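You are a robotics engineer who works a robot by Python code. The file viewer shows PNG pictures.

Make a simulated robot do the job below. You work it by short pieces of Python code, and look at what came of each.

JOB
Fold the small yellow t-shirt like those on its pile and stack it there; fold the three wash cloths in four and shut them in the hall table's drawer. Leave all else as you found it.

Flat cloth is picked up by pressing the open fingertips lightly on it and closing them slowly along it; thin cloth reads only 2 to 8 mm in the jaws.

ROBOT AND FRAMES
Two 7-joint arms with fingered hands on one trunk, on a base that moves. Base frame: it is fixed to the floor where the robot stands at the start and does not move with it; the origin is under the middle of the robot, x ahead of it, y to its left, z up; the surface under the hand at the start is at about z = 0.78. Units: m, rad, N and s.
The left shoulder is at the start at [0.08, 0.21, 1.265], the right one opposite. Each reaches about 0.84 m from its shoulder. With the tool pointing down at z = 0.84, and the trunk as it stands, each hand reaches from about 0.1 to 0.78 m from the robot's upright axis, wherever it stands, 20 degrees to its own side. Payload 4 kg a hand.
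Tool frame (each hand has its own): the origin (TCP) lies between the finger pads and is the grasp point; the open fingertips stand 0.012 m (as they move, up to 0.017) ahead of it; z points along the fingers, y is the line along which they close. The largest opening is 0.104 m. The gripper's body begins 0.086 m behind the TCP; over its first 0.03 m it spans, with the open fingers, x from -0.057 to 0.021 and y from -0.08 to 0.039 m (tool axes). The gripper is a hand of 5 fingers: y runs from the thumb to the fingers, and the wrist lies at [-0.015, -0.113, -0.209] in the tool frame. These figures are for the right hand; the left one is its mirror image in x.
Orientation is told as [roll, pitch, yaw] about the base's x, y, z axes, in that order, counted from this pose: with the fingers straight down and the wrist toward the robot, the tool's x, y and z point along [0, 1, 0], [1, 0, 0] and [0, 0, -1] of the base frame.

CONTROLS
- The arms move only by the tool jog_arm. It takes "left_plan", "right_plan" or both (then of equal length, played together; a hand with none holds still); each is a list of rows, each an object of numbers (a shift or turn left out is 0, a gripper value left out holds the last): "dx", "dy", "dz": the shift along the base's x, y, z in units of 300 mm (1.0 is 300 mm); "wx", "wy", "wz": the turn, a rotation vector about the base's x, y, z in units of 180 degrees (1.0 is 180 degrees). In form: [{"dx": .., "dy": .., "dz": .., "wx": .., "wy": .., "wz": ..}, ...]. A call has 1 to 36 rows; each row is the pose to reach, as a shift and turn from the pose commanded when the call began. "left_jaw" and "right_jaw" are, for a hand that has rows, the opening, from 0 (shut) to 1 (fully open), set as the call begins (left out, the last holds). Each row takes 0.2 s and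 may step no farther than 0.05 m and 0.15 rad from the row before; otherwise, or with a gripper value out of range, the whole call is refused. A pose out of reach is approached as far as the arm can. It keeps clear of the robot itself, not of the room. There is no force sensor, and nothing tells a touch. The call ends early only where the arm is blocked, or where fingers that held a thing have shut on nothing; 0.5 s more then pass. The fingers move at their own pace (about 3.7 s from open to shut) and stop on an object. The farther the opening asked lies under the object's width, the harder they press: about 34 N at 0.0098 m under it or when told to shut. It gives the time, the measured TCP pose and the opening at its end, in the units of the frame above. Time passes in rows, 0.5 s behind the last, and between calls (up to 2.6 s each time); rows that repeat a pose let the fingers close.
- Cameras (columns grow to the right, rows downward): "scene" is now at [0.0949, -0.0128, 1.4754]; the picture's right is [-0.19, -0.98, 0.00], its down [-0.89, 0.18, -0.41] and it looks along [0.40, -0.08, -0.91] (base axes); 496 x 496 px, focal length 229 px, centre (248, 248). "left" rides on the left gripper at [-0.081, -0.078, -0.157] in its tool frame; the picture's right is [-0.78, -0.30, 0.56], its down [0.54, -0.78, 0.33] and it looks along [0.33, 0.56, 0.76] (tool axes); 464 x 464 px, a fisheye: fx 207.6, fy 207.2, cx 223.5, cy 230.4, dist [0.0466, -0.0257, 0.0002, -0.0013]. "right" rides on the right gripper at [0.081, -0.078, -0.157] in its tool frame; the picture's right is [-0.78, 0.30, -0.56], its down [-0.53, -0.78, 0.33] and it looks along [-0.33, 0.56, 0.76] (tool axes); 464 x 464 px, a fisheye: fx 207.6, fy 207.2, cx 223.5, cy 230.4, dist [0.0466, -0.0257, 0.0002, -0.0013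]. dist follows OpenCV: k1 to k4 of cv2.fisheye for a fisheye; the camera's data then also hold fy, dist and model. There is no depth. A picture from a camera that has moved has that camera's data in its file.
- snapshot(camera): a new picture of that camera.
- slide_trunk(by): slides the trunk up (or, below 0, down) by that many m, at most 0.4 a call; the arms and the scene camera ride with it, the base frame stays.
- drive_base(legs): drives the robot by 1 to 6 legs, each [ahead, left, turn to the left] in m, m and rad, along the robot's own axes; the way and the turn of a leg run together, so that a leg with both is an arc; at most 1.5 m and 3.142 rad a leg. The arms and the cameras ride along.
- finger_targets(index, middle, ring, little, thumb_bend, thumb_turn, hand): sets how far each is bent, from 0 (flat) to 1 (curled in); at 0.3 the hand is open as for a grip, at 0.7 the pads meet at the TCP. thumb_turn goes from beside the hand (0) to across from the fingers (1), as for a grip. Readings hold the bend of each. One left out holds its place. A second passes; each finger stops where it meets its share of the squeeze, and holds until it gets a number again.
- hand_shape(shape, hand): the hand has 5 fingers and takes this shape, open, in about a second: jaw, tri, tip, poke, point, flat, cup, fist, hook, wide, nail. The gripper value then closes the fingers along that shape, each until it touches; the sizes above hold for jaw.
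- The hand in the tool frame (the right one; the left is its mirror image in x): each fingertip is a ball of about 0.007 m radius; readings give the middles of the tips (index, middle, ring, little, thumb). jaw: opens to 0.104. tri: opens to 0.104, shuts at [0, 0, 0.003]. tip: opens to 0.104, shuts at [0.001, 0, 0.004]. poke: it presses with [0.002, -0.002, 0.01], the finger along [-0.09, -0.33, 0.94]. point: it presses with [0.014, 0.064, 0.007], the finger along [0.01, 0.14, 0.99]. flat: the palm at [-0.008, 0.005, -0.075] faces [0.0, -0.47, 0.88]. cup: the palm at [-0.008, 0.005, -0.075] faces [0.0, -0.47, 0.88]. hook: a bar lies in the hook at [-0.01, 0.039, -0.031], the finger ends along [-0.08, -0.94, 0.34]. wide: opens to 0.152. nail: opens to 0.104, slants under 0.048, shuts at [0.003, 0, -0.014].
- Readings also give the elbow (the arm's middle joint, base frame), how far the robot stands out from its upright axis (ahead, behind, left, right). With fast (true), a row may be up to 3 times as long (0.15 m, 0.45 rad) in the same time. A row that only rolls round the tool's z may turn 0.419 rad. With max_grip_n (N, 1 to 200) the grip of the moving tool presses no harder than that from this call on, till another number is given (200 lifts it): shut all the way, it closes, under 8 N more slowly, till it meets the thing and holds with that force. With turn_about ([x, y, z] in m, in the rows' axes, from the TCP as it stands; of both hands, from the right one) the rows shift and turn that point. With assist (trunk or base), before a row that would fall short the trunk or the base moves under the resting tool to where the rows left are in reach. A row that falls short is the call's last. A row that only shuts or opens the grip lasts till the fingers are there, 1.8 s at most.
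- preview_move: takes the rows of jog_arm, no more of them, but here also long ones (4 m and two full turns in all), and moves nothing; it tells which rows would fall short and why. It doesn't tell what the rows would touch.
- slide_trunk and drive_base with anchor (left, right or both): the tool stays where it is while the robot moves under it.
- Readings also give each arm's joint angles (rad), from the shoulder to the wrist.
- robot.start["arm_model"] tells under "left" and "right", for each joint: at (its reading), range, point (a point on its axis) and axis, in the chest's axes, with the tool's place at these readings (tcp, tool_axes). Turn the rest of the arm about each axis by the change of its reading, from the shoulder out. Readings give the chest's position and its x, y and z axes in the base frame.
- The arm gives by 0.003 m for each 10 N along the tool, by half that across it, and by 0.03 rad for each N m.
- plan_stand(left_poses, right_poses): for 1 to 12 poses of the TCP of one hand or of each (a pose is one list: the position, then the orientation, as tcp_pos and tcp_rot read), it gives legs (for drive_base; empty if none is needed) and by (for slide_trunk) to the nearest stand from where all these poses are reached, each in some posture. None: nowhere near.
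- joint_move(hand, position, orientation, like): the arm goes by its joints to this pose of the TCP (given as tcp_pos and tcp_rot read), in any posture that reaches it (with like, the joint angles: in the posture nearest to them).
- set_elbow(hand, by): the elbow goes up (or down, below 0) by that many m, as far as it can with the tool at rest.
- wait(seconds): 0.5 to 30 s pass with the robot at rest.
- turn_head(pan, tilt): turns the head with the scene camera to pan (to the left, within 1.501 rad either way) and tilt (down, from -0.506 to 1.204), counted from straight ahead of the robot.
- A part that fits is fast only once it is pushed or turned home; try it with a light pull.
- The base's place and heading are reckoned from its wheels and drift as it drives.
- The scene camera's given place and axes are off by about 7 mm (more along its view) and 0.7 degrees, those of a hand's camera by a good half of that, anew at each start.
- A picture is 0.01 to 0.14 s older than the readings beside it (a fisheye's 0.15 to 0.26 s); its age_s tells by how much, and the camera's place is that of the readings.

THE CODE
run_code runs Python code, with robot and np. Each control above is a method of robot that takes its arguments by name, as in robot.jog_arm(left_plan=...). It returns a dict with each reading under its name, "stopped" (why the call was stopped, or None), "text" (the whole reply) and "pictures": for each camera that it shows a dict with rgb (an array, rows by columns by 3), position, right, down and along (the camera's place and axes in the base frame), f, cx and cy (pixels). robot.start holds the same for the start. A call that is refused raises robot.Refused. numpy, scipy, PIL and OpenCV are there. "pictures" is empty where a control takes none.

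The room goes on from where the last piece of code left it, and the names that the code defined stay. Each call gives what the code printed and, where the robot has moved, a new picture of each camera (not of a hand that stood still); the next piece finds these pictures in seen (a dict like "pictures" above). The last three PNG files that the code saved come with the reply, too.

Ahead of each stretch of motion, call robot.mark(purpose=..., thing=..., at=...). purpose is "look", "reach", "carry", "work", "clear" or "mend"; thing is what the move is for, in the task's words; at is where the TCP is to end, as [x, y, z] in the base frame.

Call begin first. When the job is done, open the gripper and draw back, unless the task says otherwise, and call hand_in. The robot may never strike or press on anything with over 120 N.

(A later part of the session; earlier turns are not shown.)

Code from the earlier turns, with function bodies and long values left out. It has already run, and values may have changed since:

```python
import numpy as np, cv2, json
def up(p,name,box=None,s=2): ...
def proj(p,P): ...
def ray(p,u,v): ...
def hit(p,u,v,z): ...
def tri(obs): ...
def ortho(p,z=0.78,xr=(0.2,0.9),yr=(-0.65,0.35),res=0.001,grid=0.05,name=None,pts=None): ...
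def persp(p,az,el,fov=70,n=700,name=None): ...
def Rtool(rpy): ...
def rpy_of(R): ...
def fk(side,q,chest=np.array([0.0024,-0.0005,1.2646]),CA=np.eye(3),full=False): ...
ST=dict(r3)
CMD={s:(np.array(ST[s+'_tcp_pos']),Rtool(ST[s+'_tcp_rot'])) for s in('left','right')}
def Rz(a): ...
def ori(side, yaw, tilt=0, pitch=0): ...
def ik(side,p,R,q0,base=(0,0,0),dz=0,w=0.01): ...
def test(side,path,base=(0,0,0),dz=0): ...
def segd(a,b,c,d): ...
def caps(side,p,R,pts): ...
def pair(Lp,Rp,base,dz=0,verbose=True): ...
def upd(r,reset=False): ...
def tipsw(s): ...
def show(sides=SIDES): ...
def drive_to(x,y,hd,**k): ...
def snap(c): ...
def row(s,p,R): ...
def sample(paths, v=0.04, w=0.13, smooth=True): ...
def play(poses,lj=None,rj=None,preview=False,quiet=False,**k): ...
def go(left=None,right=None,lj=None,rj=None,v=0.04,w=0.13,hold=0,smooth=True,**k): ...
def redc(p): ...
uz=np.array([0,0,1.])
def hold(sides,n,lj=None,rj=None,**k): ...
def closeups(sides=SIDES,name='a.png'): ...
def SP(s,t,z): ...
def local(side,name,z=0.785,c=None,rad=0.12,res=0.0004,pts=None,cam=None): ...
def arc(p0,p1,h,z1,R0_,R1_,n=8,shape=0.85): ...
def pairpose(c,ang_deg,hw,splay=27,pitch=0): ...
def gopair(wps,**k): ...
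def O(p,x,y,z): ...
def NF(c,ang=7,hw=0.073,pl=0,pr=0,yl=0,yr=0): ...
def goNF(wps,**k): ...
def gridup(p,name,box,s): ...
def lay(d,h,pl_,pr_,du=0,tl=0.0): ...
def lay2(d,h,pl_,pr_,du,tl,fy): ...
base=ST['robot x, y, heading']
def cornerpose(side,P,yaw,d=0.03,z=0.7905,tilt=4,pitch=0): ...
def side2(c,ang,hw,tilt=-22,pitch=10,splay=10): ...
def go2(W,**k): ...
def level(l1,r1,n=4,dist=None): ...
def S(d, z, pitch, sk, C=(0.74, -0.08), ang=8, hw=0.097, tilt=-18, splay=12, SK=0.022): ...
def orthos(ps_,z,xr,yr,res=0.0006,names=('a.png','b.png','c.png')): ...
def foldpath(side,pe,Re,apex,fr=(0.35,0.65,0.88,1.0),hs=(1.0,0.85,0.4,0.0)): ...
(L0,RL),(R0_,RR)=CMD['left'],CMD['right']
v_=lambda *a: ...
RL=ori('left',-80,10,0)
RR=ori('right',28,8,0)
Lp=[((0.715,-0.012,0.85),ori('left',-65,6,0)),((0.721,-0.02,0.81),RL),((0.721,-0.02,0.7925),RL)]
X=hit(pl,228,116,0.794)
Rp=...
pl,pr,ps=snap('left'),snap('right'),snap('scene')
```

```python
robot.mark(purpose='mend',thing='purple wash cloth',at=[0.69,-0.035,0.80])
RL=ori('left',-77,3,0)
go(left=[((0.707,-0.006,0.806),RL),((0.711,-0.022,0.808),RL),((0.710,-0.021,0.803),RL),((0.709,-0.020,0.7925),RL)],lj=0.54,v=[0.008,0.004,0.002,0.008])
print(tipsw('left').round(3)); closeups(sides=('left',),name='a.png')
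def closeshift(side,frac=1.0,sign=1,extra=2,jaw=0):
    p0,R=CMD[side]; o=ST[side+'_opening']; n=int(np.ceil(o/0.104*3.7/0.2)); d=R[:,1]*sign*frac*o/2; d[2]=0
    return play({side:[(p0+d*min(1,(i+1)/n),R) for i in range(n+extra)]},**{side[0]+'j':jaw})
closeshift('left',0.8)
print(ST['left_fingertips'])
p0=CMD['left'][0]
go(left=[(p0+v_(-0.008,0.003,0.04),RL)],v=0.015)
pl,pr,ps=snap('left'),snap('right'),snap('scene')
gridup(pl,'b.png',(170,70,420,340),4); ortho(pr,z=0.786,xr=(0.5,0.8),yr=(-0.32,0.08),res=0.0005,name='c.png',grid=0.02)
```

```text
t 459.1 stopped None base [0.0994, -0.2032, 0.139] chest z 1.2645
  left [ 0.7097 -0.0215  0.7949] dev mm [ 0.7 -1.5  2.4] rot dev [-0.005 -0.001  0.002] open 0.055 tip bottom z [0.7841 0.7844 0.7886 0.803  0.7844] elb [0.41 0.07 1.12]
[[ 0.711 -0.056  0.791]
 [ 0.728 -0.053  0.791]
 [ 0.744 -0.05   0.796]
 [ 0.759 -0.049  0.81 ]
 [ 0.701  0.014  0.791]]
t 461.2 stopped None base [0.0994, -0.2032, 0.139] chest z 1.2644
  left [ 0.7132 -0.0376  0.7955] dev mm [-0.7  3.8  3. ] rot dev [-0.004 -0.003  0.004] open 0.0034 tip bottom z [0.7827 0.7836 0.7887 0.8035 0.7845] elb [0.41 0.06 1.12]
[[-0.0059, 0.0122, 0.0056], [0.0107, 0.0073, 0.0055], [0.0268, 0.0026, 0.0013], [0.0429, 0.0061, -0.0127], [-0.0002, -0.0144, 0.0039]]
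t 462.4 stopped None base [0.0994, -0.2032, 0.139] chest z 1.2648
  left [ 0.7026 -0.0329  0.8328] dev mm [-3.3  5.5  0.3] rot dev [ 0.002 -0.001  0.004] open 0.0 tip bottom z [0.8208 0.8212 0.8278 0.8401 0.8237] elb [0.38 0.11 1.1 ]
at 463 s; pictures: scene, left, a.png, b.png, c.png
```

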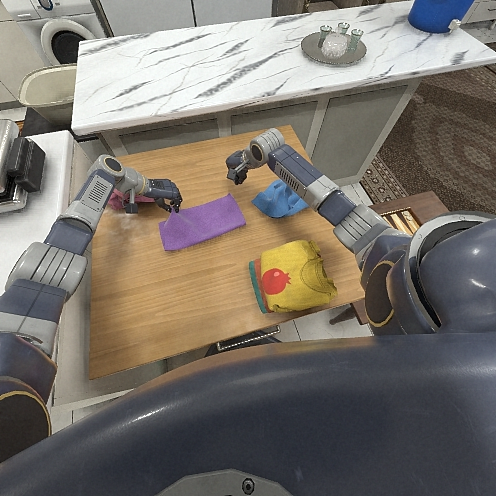

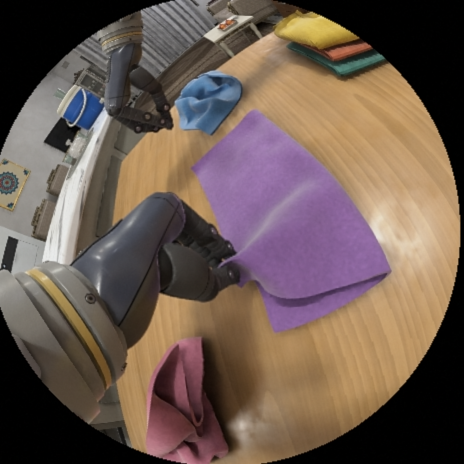

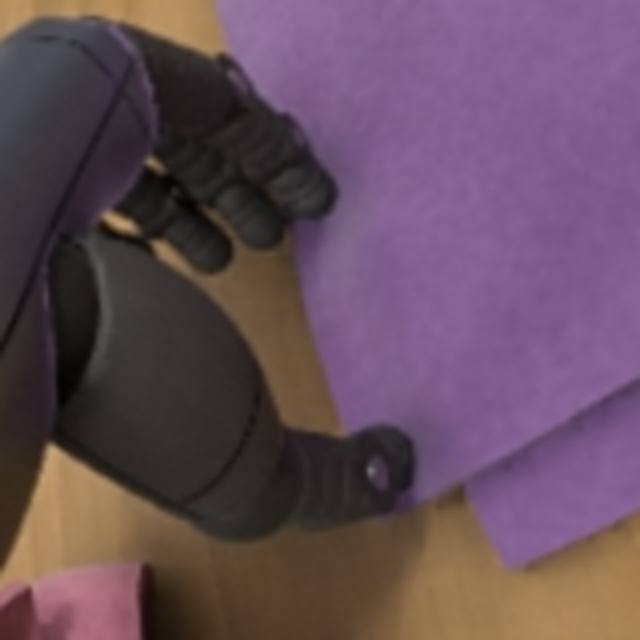

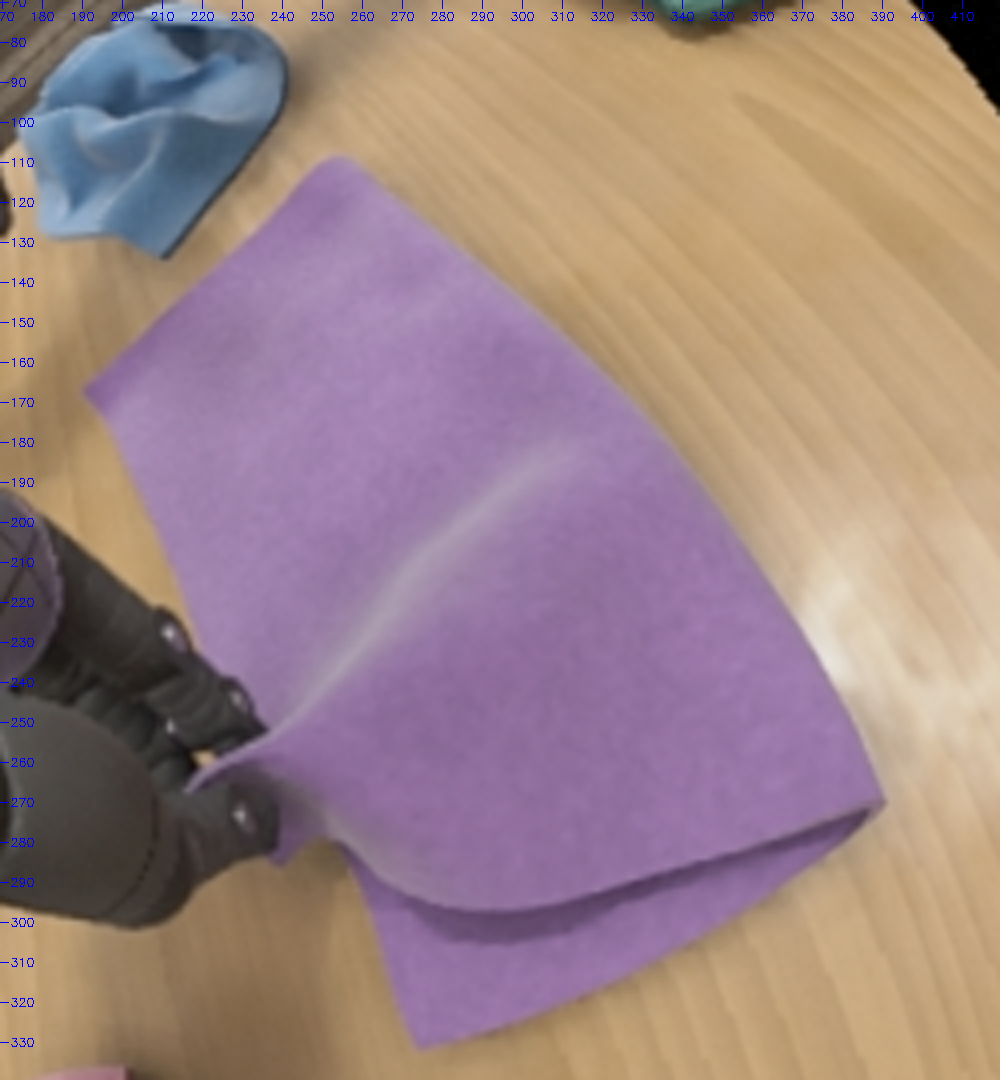

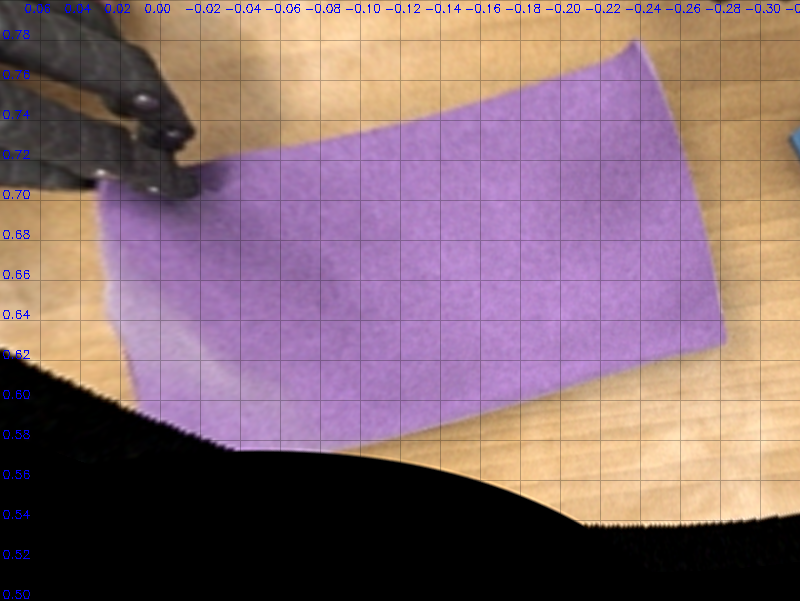

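```python
c1=hit(pl,274,331,0.783); c2=hit(pl,257,282,0.783); c3=hit(pl,385,275,0.783); print(c1.round(3),c2.round(3),c3.round(3))
e=(c2-c1)/np.linalg.norm(c2-c1); nin=np.array([e[1],-e[0],0]); print(e.round(2),nin.round(2),np.degrees(np.arctan2(e[1],e[0])))
print(hit(pr,*proj(pr,np.array([0.78,-0.238,0.786])),0.795).round(3))
print(tipsw('left').round(3))
```

```text
[0.689 0.031 0.783] [ 0.699 -0.024  0.783] [0.572 0.008 0.783]
[ 0.17 -0.98  0.  ] [-0.98 -0.17  0.  ] -79.92140919661409
[ 0.775 -0.238  0.795]
[[ 0.698 -0.041  0.828]
 [ 0.716 -0.034  0.828]
 [ 0.73  -0.027  0.835]
 [ 0.743 -0.025  0.847]
 [ 0.7   -0.024  0.831]]
at 463 s; pictures: none, as the robot has not moved
```

```python
RL=ori('left',-77,3,0)
go(left=[((0.684,-0.038,0.832),RL),((0.688,-0.042,0.803),RL)],v=0.012,quiet=True)
p0=CMD['left'][0]; d=-RL[:,1]*0.02; d[2]=0
play({'left':[(p0+d*(i+1)/7+uz*0.0006*i,RL) for i in range(7)]},lj=0.42,quiet=True)
robot.mark(purpose='reach',thing='purple wash cloth',at=[0.66,-0.12,0.88])
go(left=[((0.682,-0.02,0.84),RL),((0.655,-0.06,0.885),RL)],right=[((0.72,-0.30,0.89),ori('right',35,0,0)),((0.68,-0.34,0.90),ori('right',35,0,0))],lj=0.6,v=[0.02,0.03])
pl,pr,ps=snap('left'),snap('right'),snap('scene')
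orthos((pl,pr,ps),0.786,(0.5,0.8),(-0.32,0.08),0.0005)
```

```text
t 468.4 stopped None base [0.0994, -0.2032, 0.139] chest z 1.2643
  left [ 0.6513 -0.0544  0.8863] dev mm [-3.7  5.6  1.3] rot dev [ 0.002 -0.001  0.004] open 0.0612 tip bottom z [0.8748 0.8753 0.8806 0.8937 0.8764] elb [0.34 0.15 1.08]
  right [ 0.6797 -0.3402  0.8999] dev mm [-0.3 -0.2 -0.1] rot dev [ 0.003 -0.     0.   ] open 0.0 tip bottom z [0.8884 0.8887 0.892  0.905  0.8929] elb [ 0.33 -0.54  1.03]
at 468 s; pictures: scene, right, left, a.png, b.png, c.png
```

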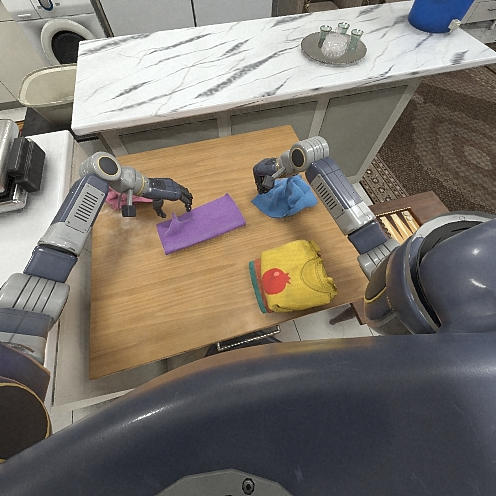

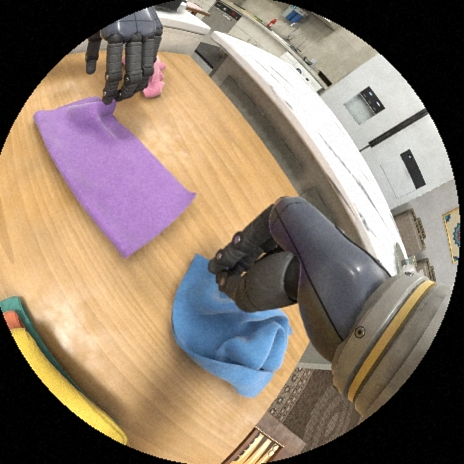

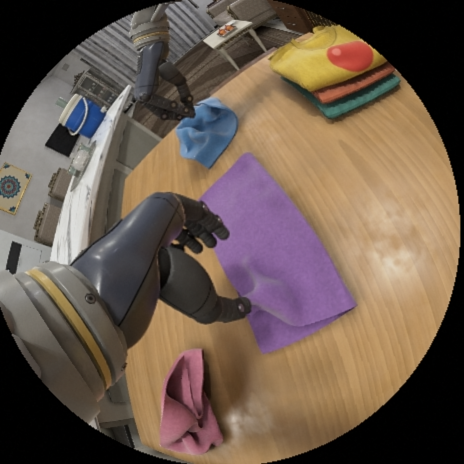

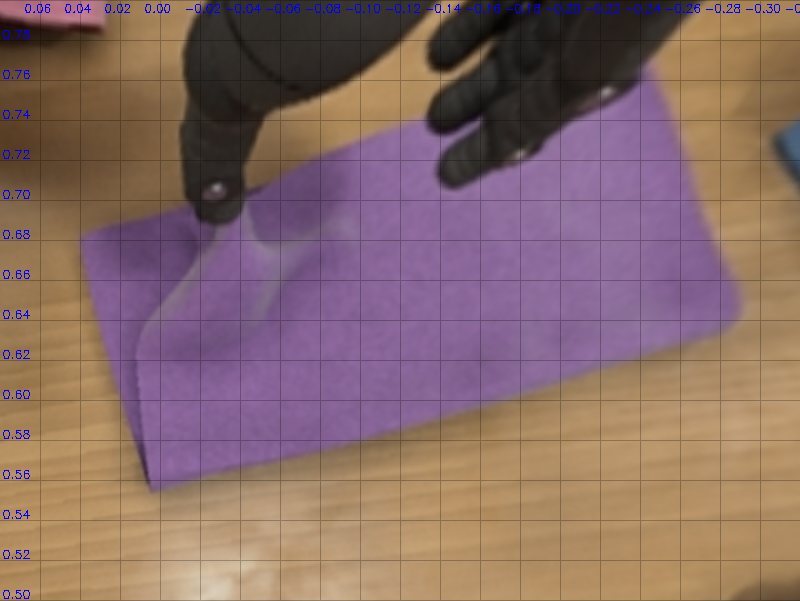

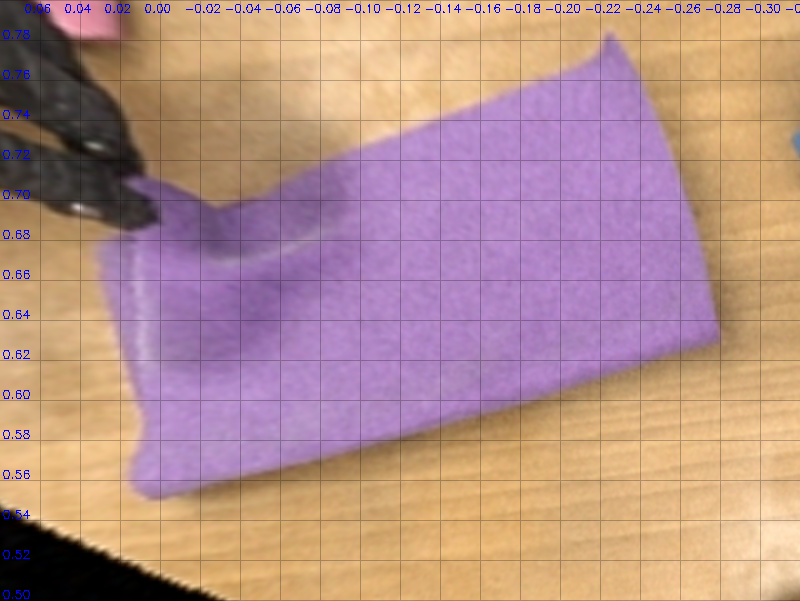

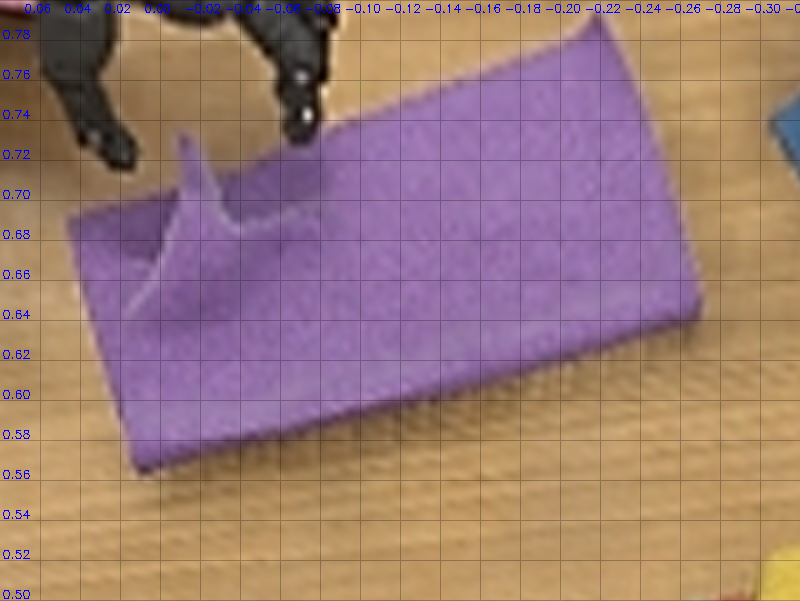

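```python
CMD['left']=(np.array(ST['left_tcp_pos']),CMD['left'][1])
gridup(pl,'a.png',(215,240,365,360),7); gridup(pr,'b.png',(25,85,155,175),8); gridup(ps,'c.png',(150,195,220,260),12)
```

```text
at 468 s; pictures: a.png, b.png, c.png
```

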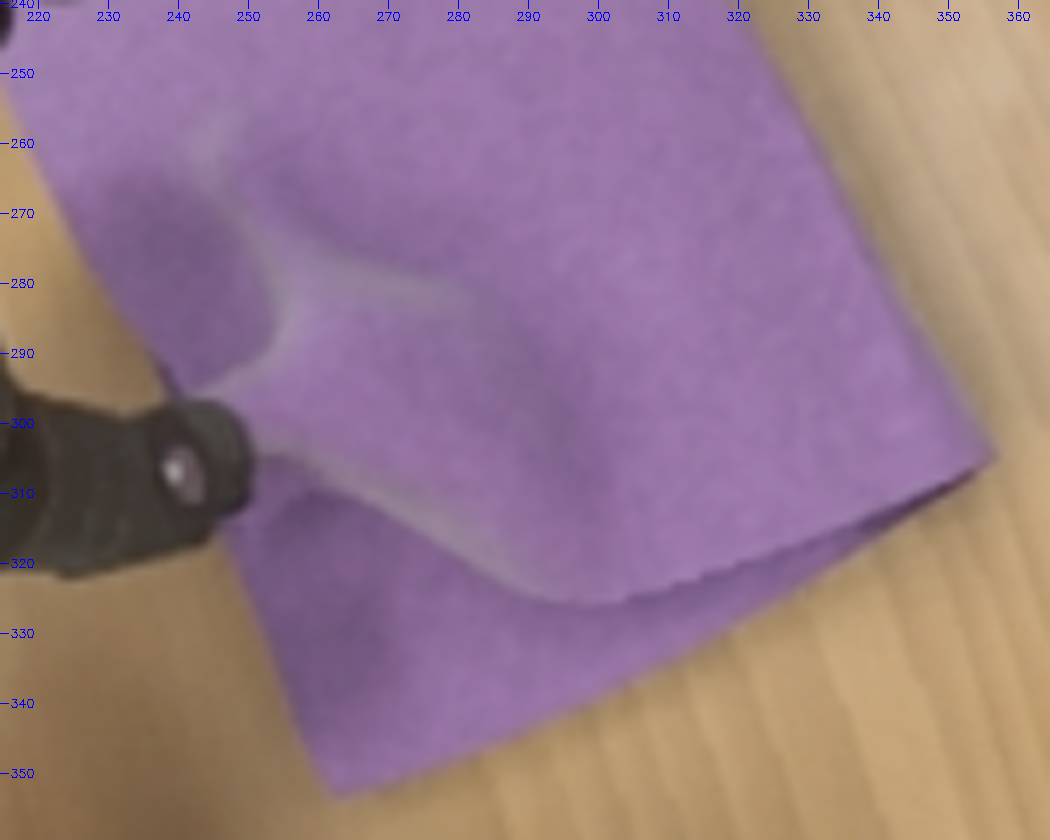

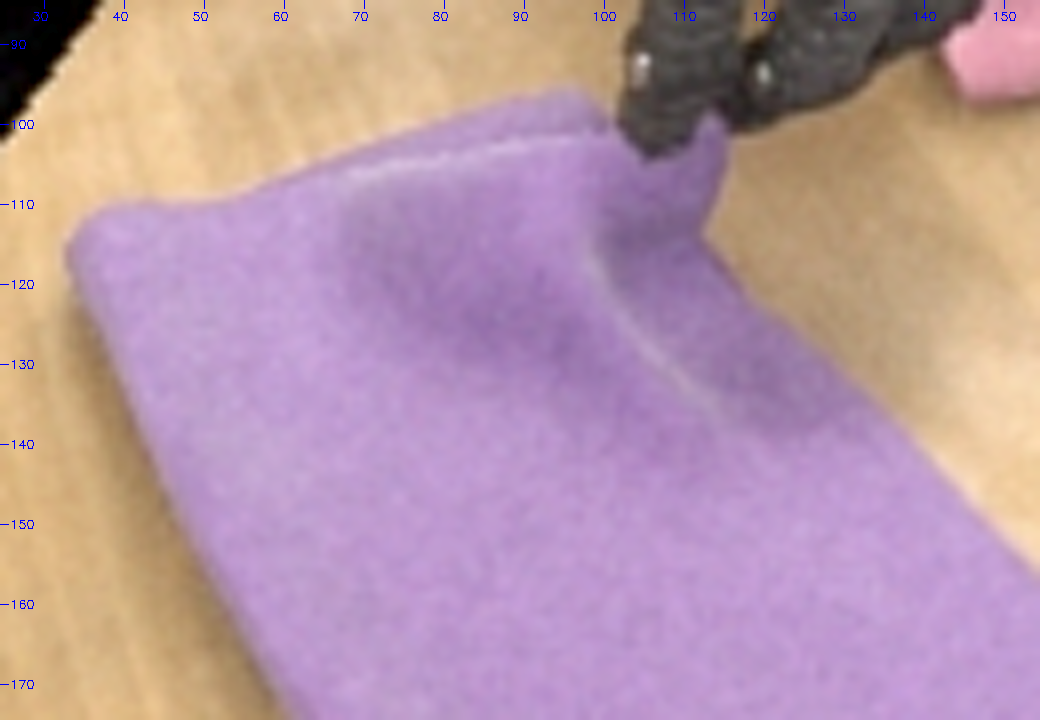

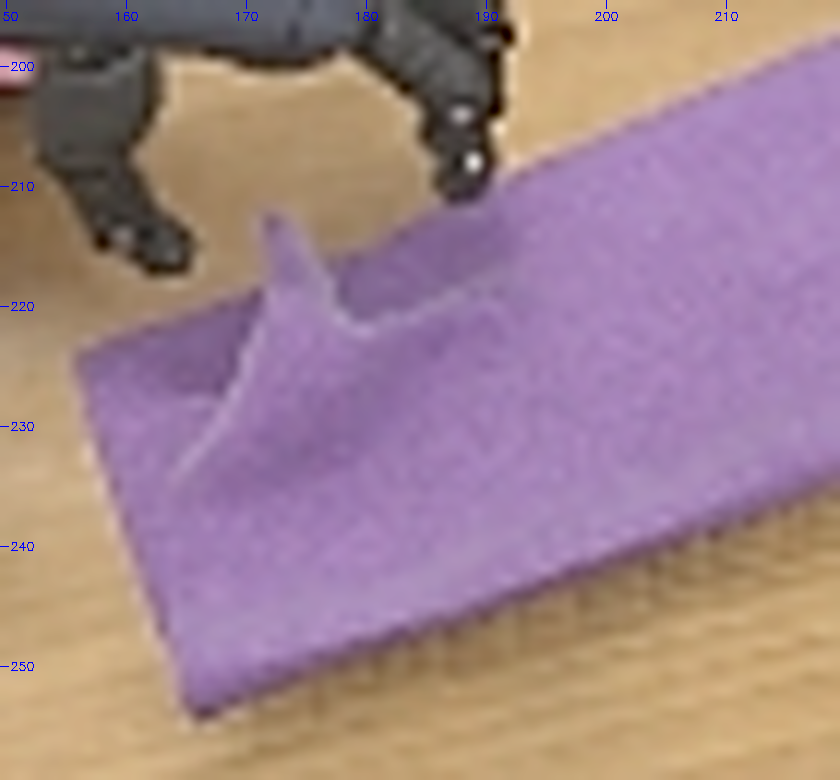

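```python
robot.mark(purpose='reach',thing='purple wash cloth',at=[0.661,-0.116,0.7945])
RL=ori('left',-74,2,0)
go(left=[((0.661,-0.114,0.83),RL),((0.661,-0.116,0.7945),RL)],lj=0.56,v=[0.035,0.012])
robot.mark(purpose='work',thing='purple wash cloth',at=[0.44,-0.15,0.805])
hold(['left'],2,lj=0)
print(ST['left_fingertips'])
go(left=[((0.655,-0.113,0.85),RL),((0.60,-0.07,0.955),ori('left',-78,2,4)),((0.47,0.02,0.97),ori('left',-84,2,6))],v=[0.02,0.035,0.04],hold=1)
pl,pr,ps=snap('left'),snap('right'),snap('scene')
gridup(pl,'a.png',(120,180,360,400),4); gridup(pr,'b.png',(0,40,200,220),5)
```

```text
t 470.0 stopped None base [0.0994, -0.2032, 0.139] chest z 1.2652
  left [ 0.6611 -0.1165  0.7974] dev mm [ 0.1 -0.5  2.9] rot dev [-0.003 -0.006 -0.   ] open 0.0578 tip bottom z [0.786  0.7873 0.7911 0.8047 0.7868] elb [0.36 0.1  1.06]
t 473.3 stopped None base [0.0994, -0.2032, 0.139] chest z 1.2651
  left [ 0.6615 -0.1175  0.7974] dev mm [ 0.5 -1.5  2.9] rot dev [-0.003 -0.006 -0.   ] open 0.0 tip bottom z [0.7866 0.7875 0.7905 0.8049 0.788 ] elb [0.36 0.1  1.06]
[[-0.0066, 0.0014, 0.0035], [0.0107, 0.0012, 0.0033], [0.0277, 0.0015, 0.001], [0.0435, 0.0021, -0.0128], [0.0002, -0.0161, 0.0023]]
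t 476.2 stopped None base [0.0994, -0.2032, 0.139] chest z 1.2651
  left [0.4703 0.0201 0.97  ] dev mm [0.3 0.1 0. ] rot dev [-0.    -0.002  0.004] open 0.0 tip bottom z [0.9585 0.9597 0.9625 0.9775 0.9582] elb [0.2  0.2  1.03]
at 477 s; pictures: scene, left, a.png, b.png
```

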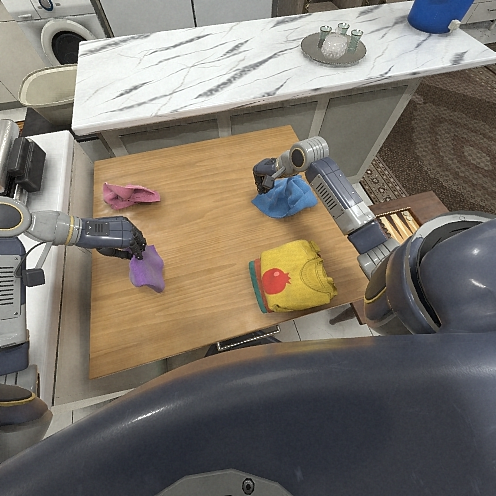

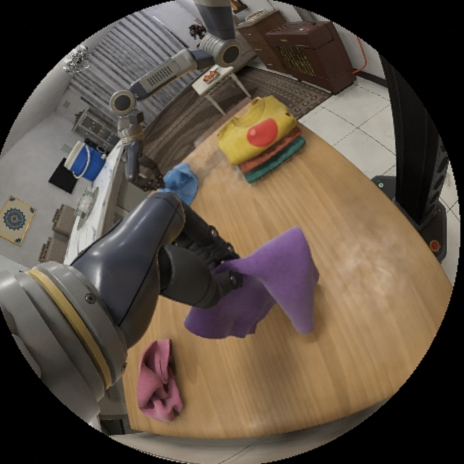

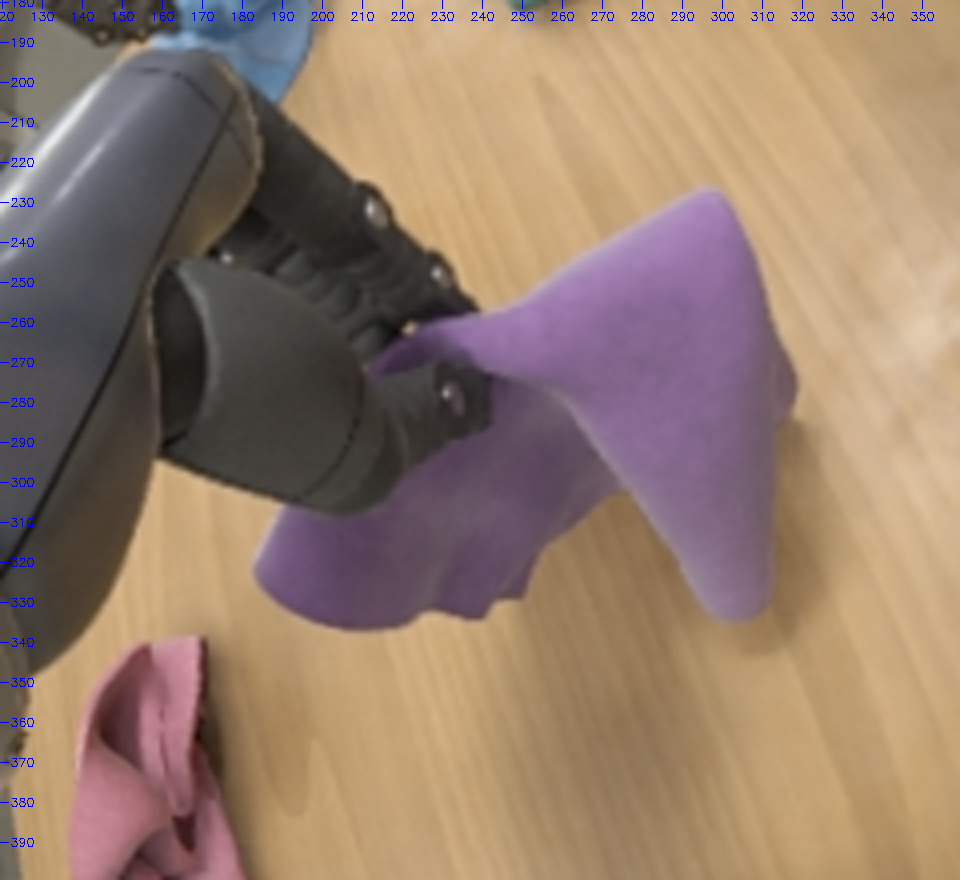

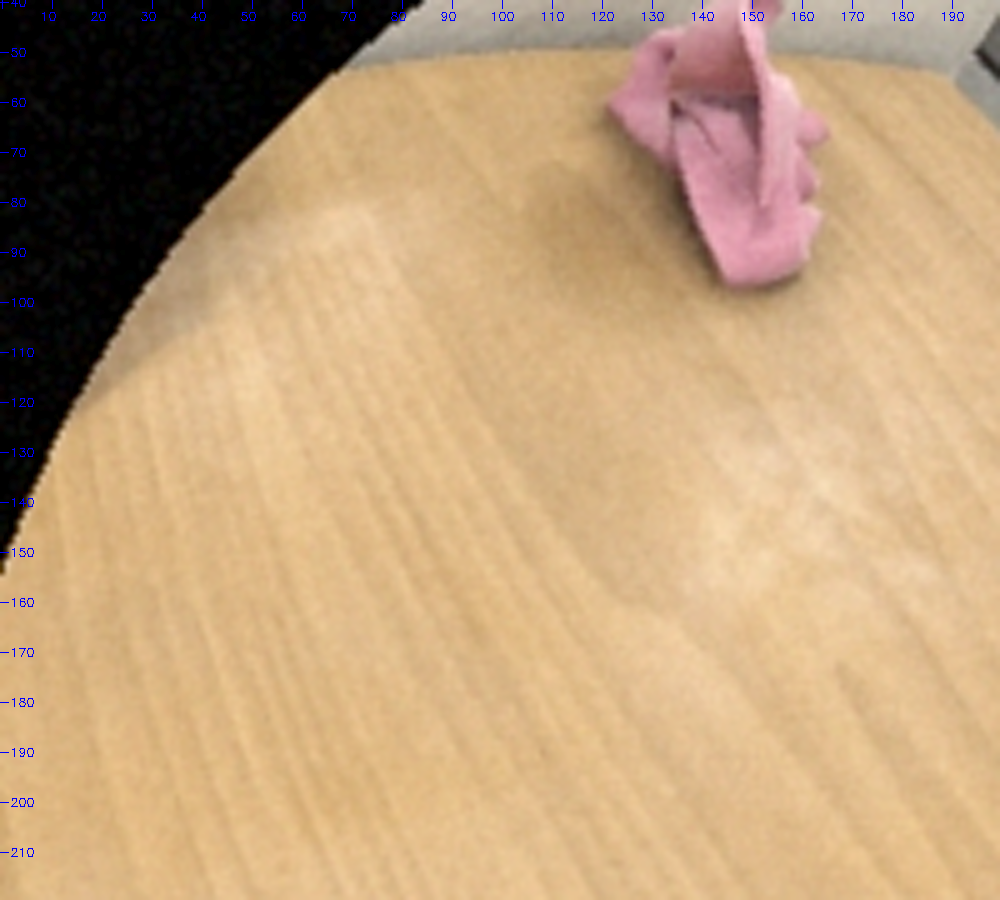

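```python
Lp=[((0.455,0.045,0.935),ori('left',-84,2,4)),((0.455,0.01,0.905),ori('left',-84,2,-4)),((0.46,-0.06,0.86),ori('left',-84,2,-15)),((0.466,-0.125,0.818),ori('left',-84,2,-25))]
go(left=Lp,v=[0.02,0.02,0.022,0.02])
pl,pr,ps=snap('left'),snap('right'),snap('scene')
gridup(pl,'a.png',(130,200,380,460),4); gridup(ps,'b.png',(130,230,240,320),9)
```

```text
t 482.9 stopped None base [0.0994, -0.2032, 0.139] chest z 1.2646
  left [ 0.4657 -0.1252  0.8187] dev mm [-0.3 -0.2  0.7] rot dev [-0.002 -0.006  0.   ] open 0.0 tip bottom z [0.8071 0.8085 0.8117 0.8242 0.8155] elb [0.28 0.12 1.01]
at 483 s; pictures: scene, left, a.png, b.png
```

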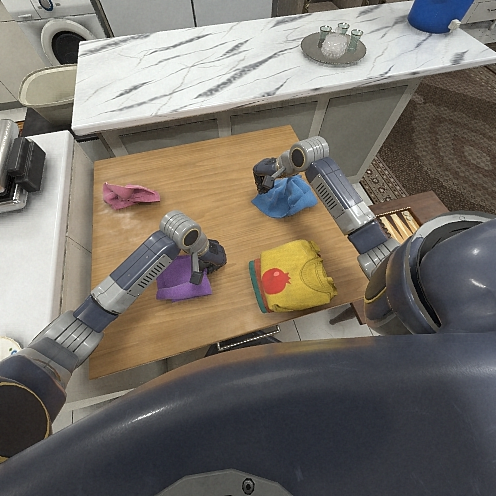

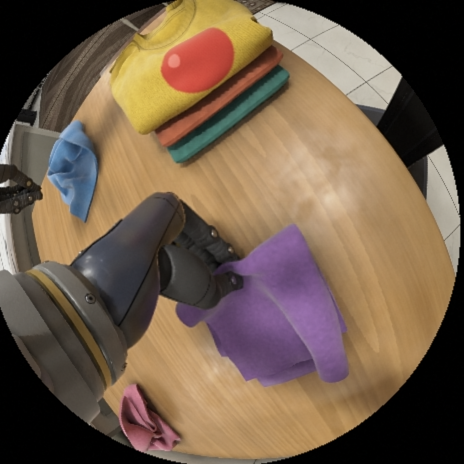

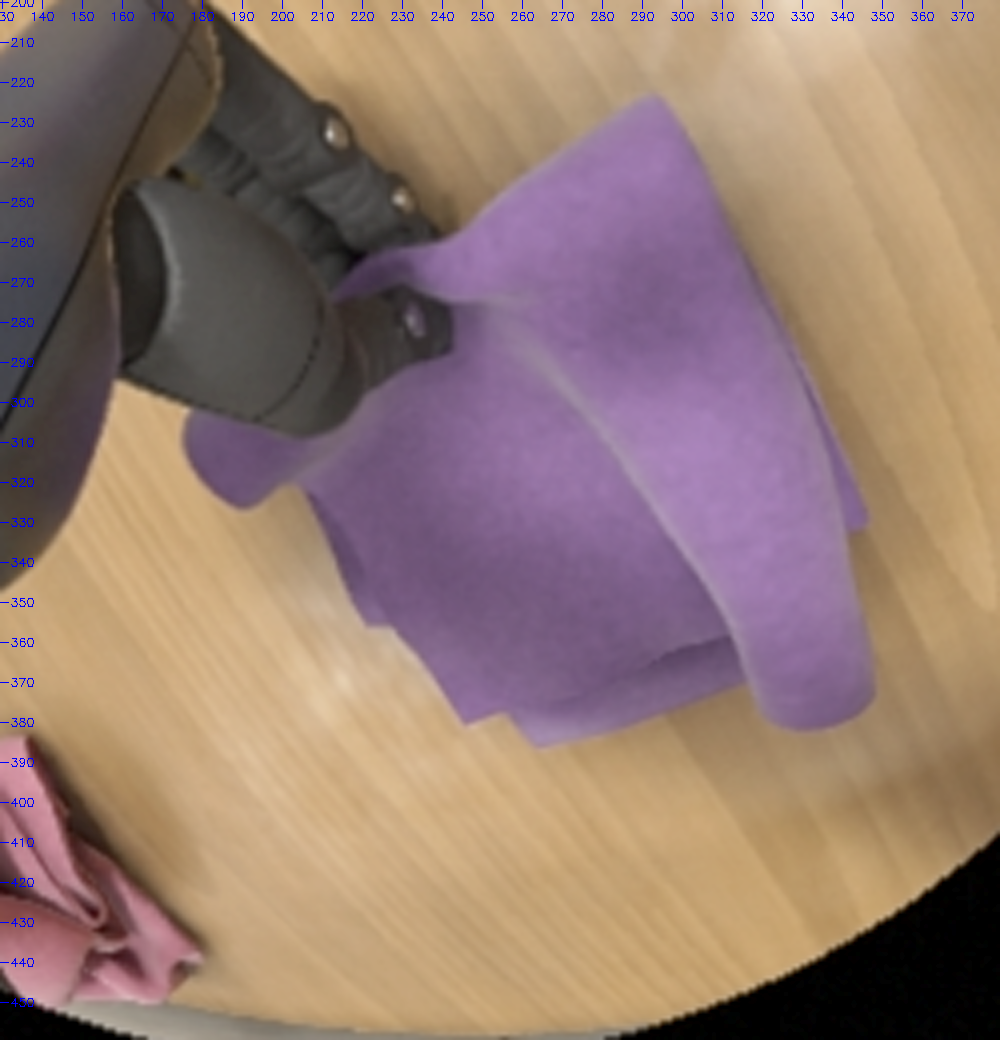

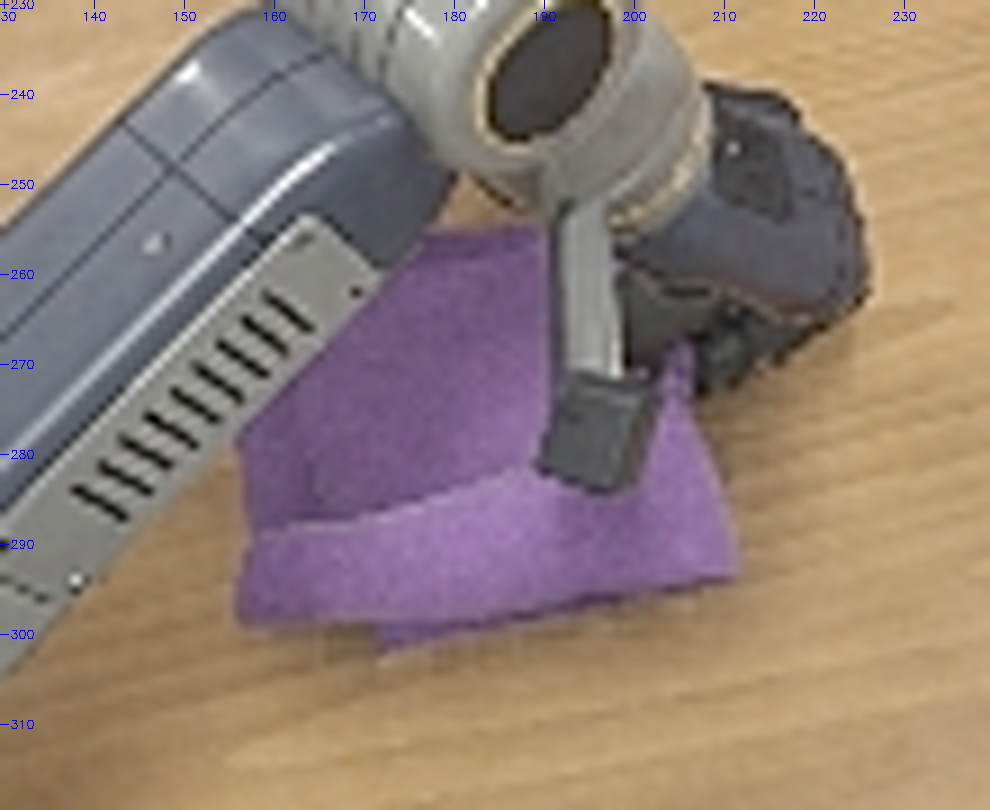

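```python
orthos((pl,ps),0.786,(0.33,0.6),(-0.2,0.1),0.0004)
for n,o in (('lower near',[(pl,346,331),(ps,171.5,303)]),('top near',[(pl,347,374),(ps,156,299)]),('top near2',[(pl,321,378),(ps,157,289)]),('fold near',[(pl,293,223),(ps,212,293)])):
    X,e=tri(o); print(n,X.round(3),e)
```

```text
lower near [ 0.392 -0.011  0.792] [0.0033, 0.0033]
top near [0.404 0.028 0.813] [0.004, 0.004]
top near2 [0.434 0.028 0.807] [0.0057, 0.0057]
fold near [ 0.393 -0.135  0.836] [0.001, 0.001]
at 483 s; pictures: a.png, b.png
```

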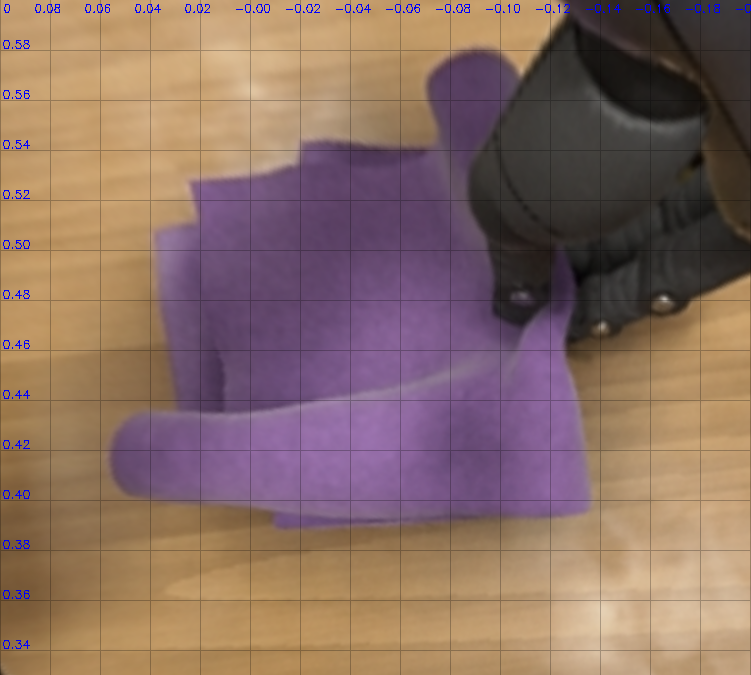

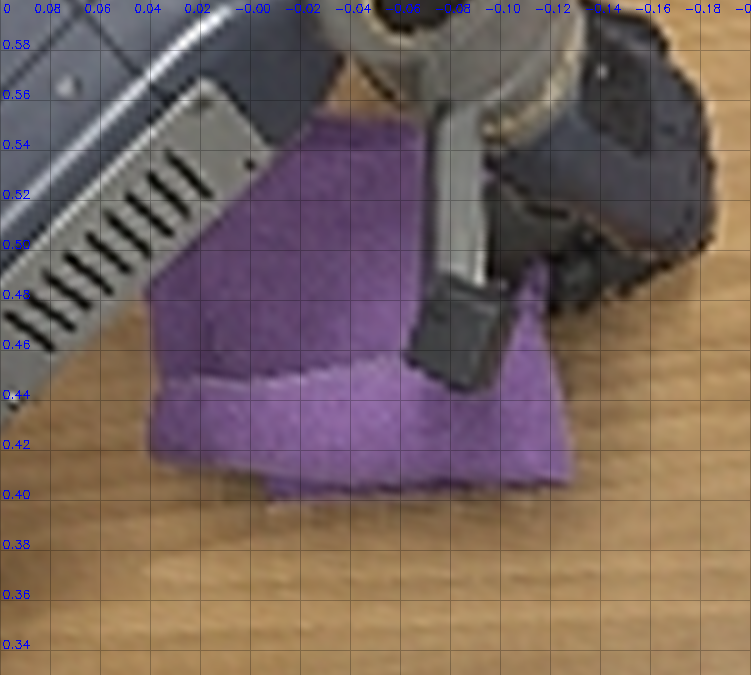

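```python
robot.mark(purpose='mend',thing='purple wash cloth',at=[0.455,0.035,0.82])
Y=-84
Lp=[((0.468,-0.14,0.88),ori('left',Y,2,-12)),((0.47,-0.15,0.95),ori('left',Y,2,-2)),((0.468,-0.135,0.93),ori('left',Y,2,2)),((0.465,-0.095,0.902),ori('left',Y,2,8)),((0.46,-0.03,0.86),ori('left',Y,2,17)),((0.455,0.035,0.82),ori('left',Y,2,25))]
go(left=Lp,v=[0.03,0.025,0.012,0.02,0.022,0.02])
pl,pr,ps=snap('left'),snap('right'),snap('scene')
orthos((pl,ps),0.786,(0.33,0.6),(-0.2,0.1),0.0004); gridup(pl,'c.png',(130,130,380,380),4)
```

```text
t 487.6 stopped None base [0.0994, -0.2032, 0.139] chest z 1.2645
  left [0.4556 0.0344 0.8187] dev mm [ 0.6 -0.6 -1.3] rot dev [0.005 0.001 0.004] open 0.0 tip bottom z [0.8089 0.8074 0.8111 0.8257 0.8038] elb [0.16 0.13 0.99]
at 488 s; pictures: scene, left, a.png, b.png, c.png
```

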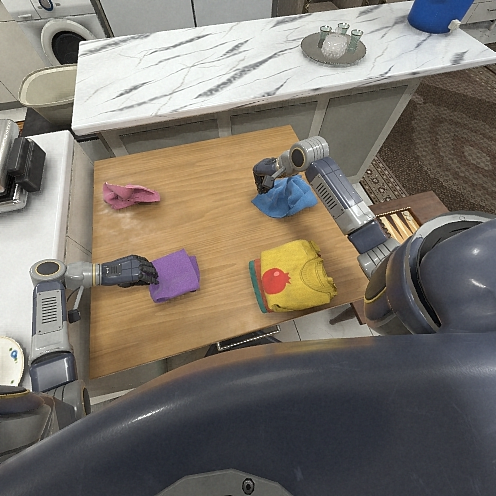

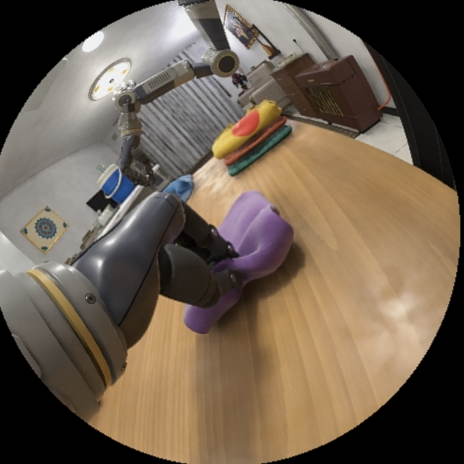

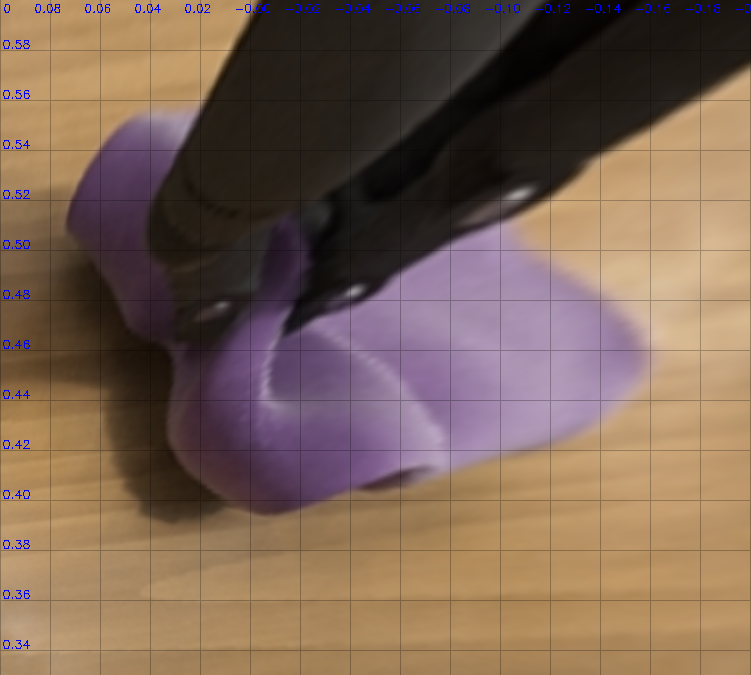

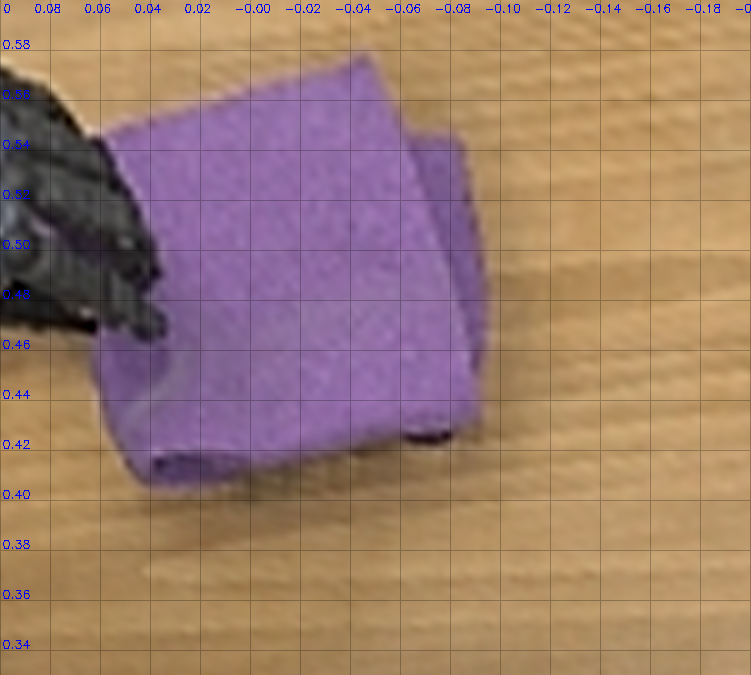

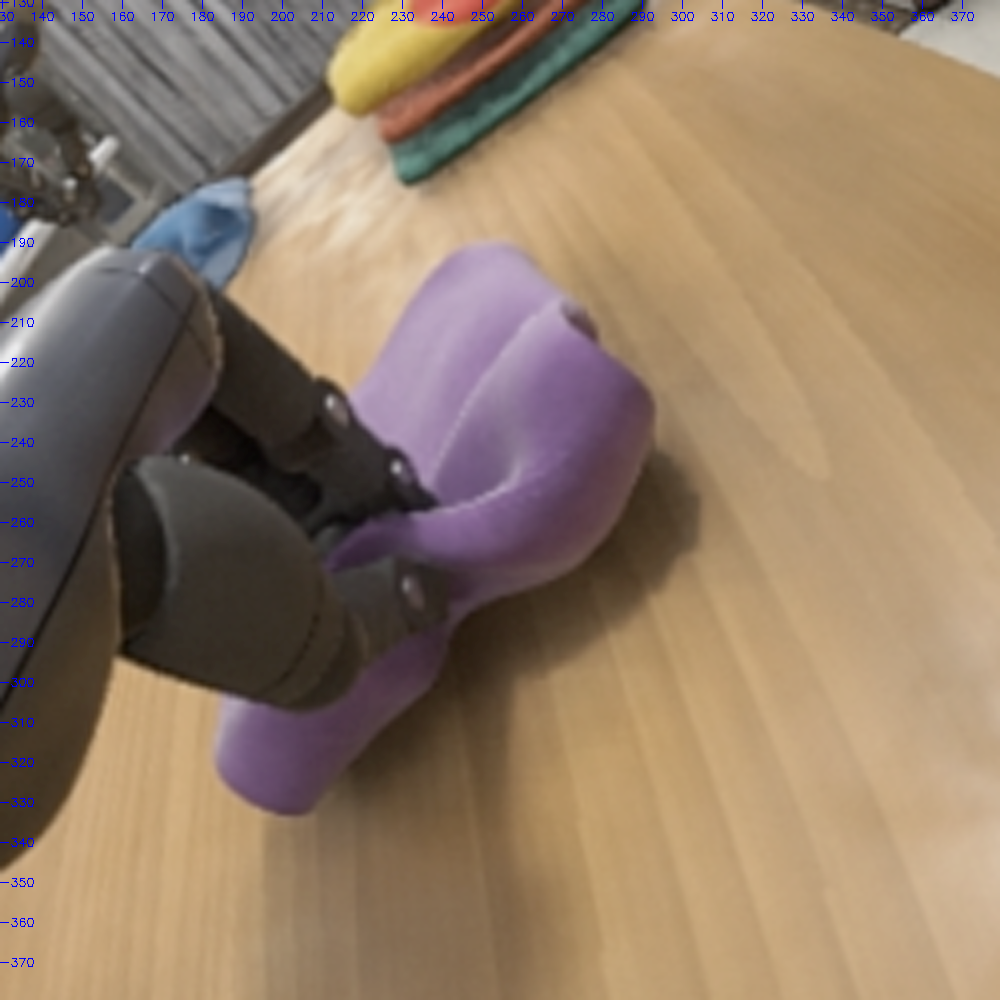

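```python
robot.mark(purpose='clear',thing='purple wash cloth',at=[0.47,0.06,0.92])
L0,RL=CMD['left']
go(left=[(L0+v_(0,0.004,0.002),RL),(L0+v_(0,0.009,0.005),RL)],lj=0.36,v=0.003,quiet=True)
go(left=[(L0+v_(0,0.035,0.03),ori('left',-80,2,18)),((0.49,0.05,0.92),ori('left',-55,0,5))],v=[0.015,0.03])
pl,pr,ps=snap('left'),snap('right'),snap('scene')
orthos((pl,ps),0.80,(0.33,0.6),(-0.2,0.1),0.0004); gridup(pl,'c.png',(200,150,380,330),5)
```

```text
t 490.9 stopped None base [0.0994, -0.2032, 0.139] chest z 1.2641
  left [0.4907 0.0498 0.9194] dev mm [ 0.7 -0.2 -0.6] rot dev [ 0.004 -0.006  0.001] open 0.0374 tip bottom z [0.911  0.9105 0.9146 0.9267 0.9071] elb [0.16 0.14 0.99]
at 491 s; pictures: scene, left, a.png, b.png, c.png
```

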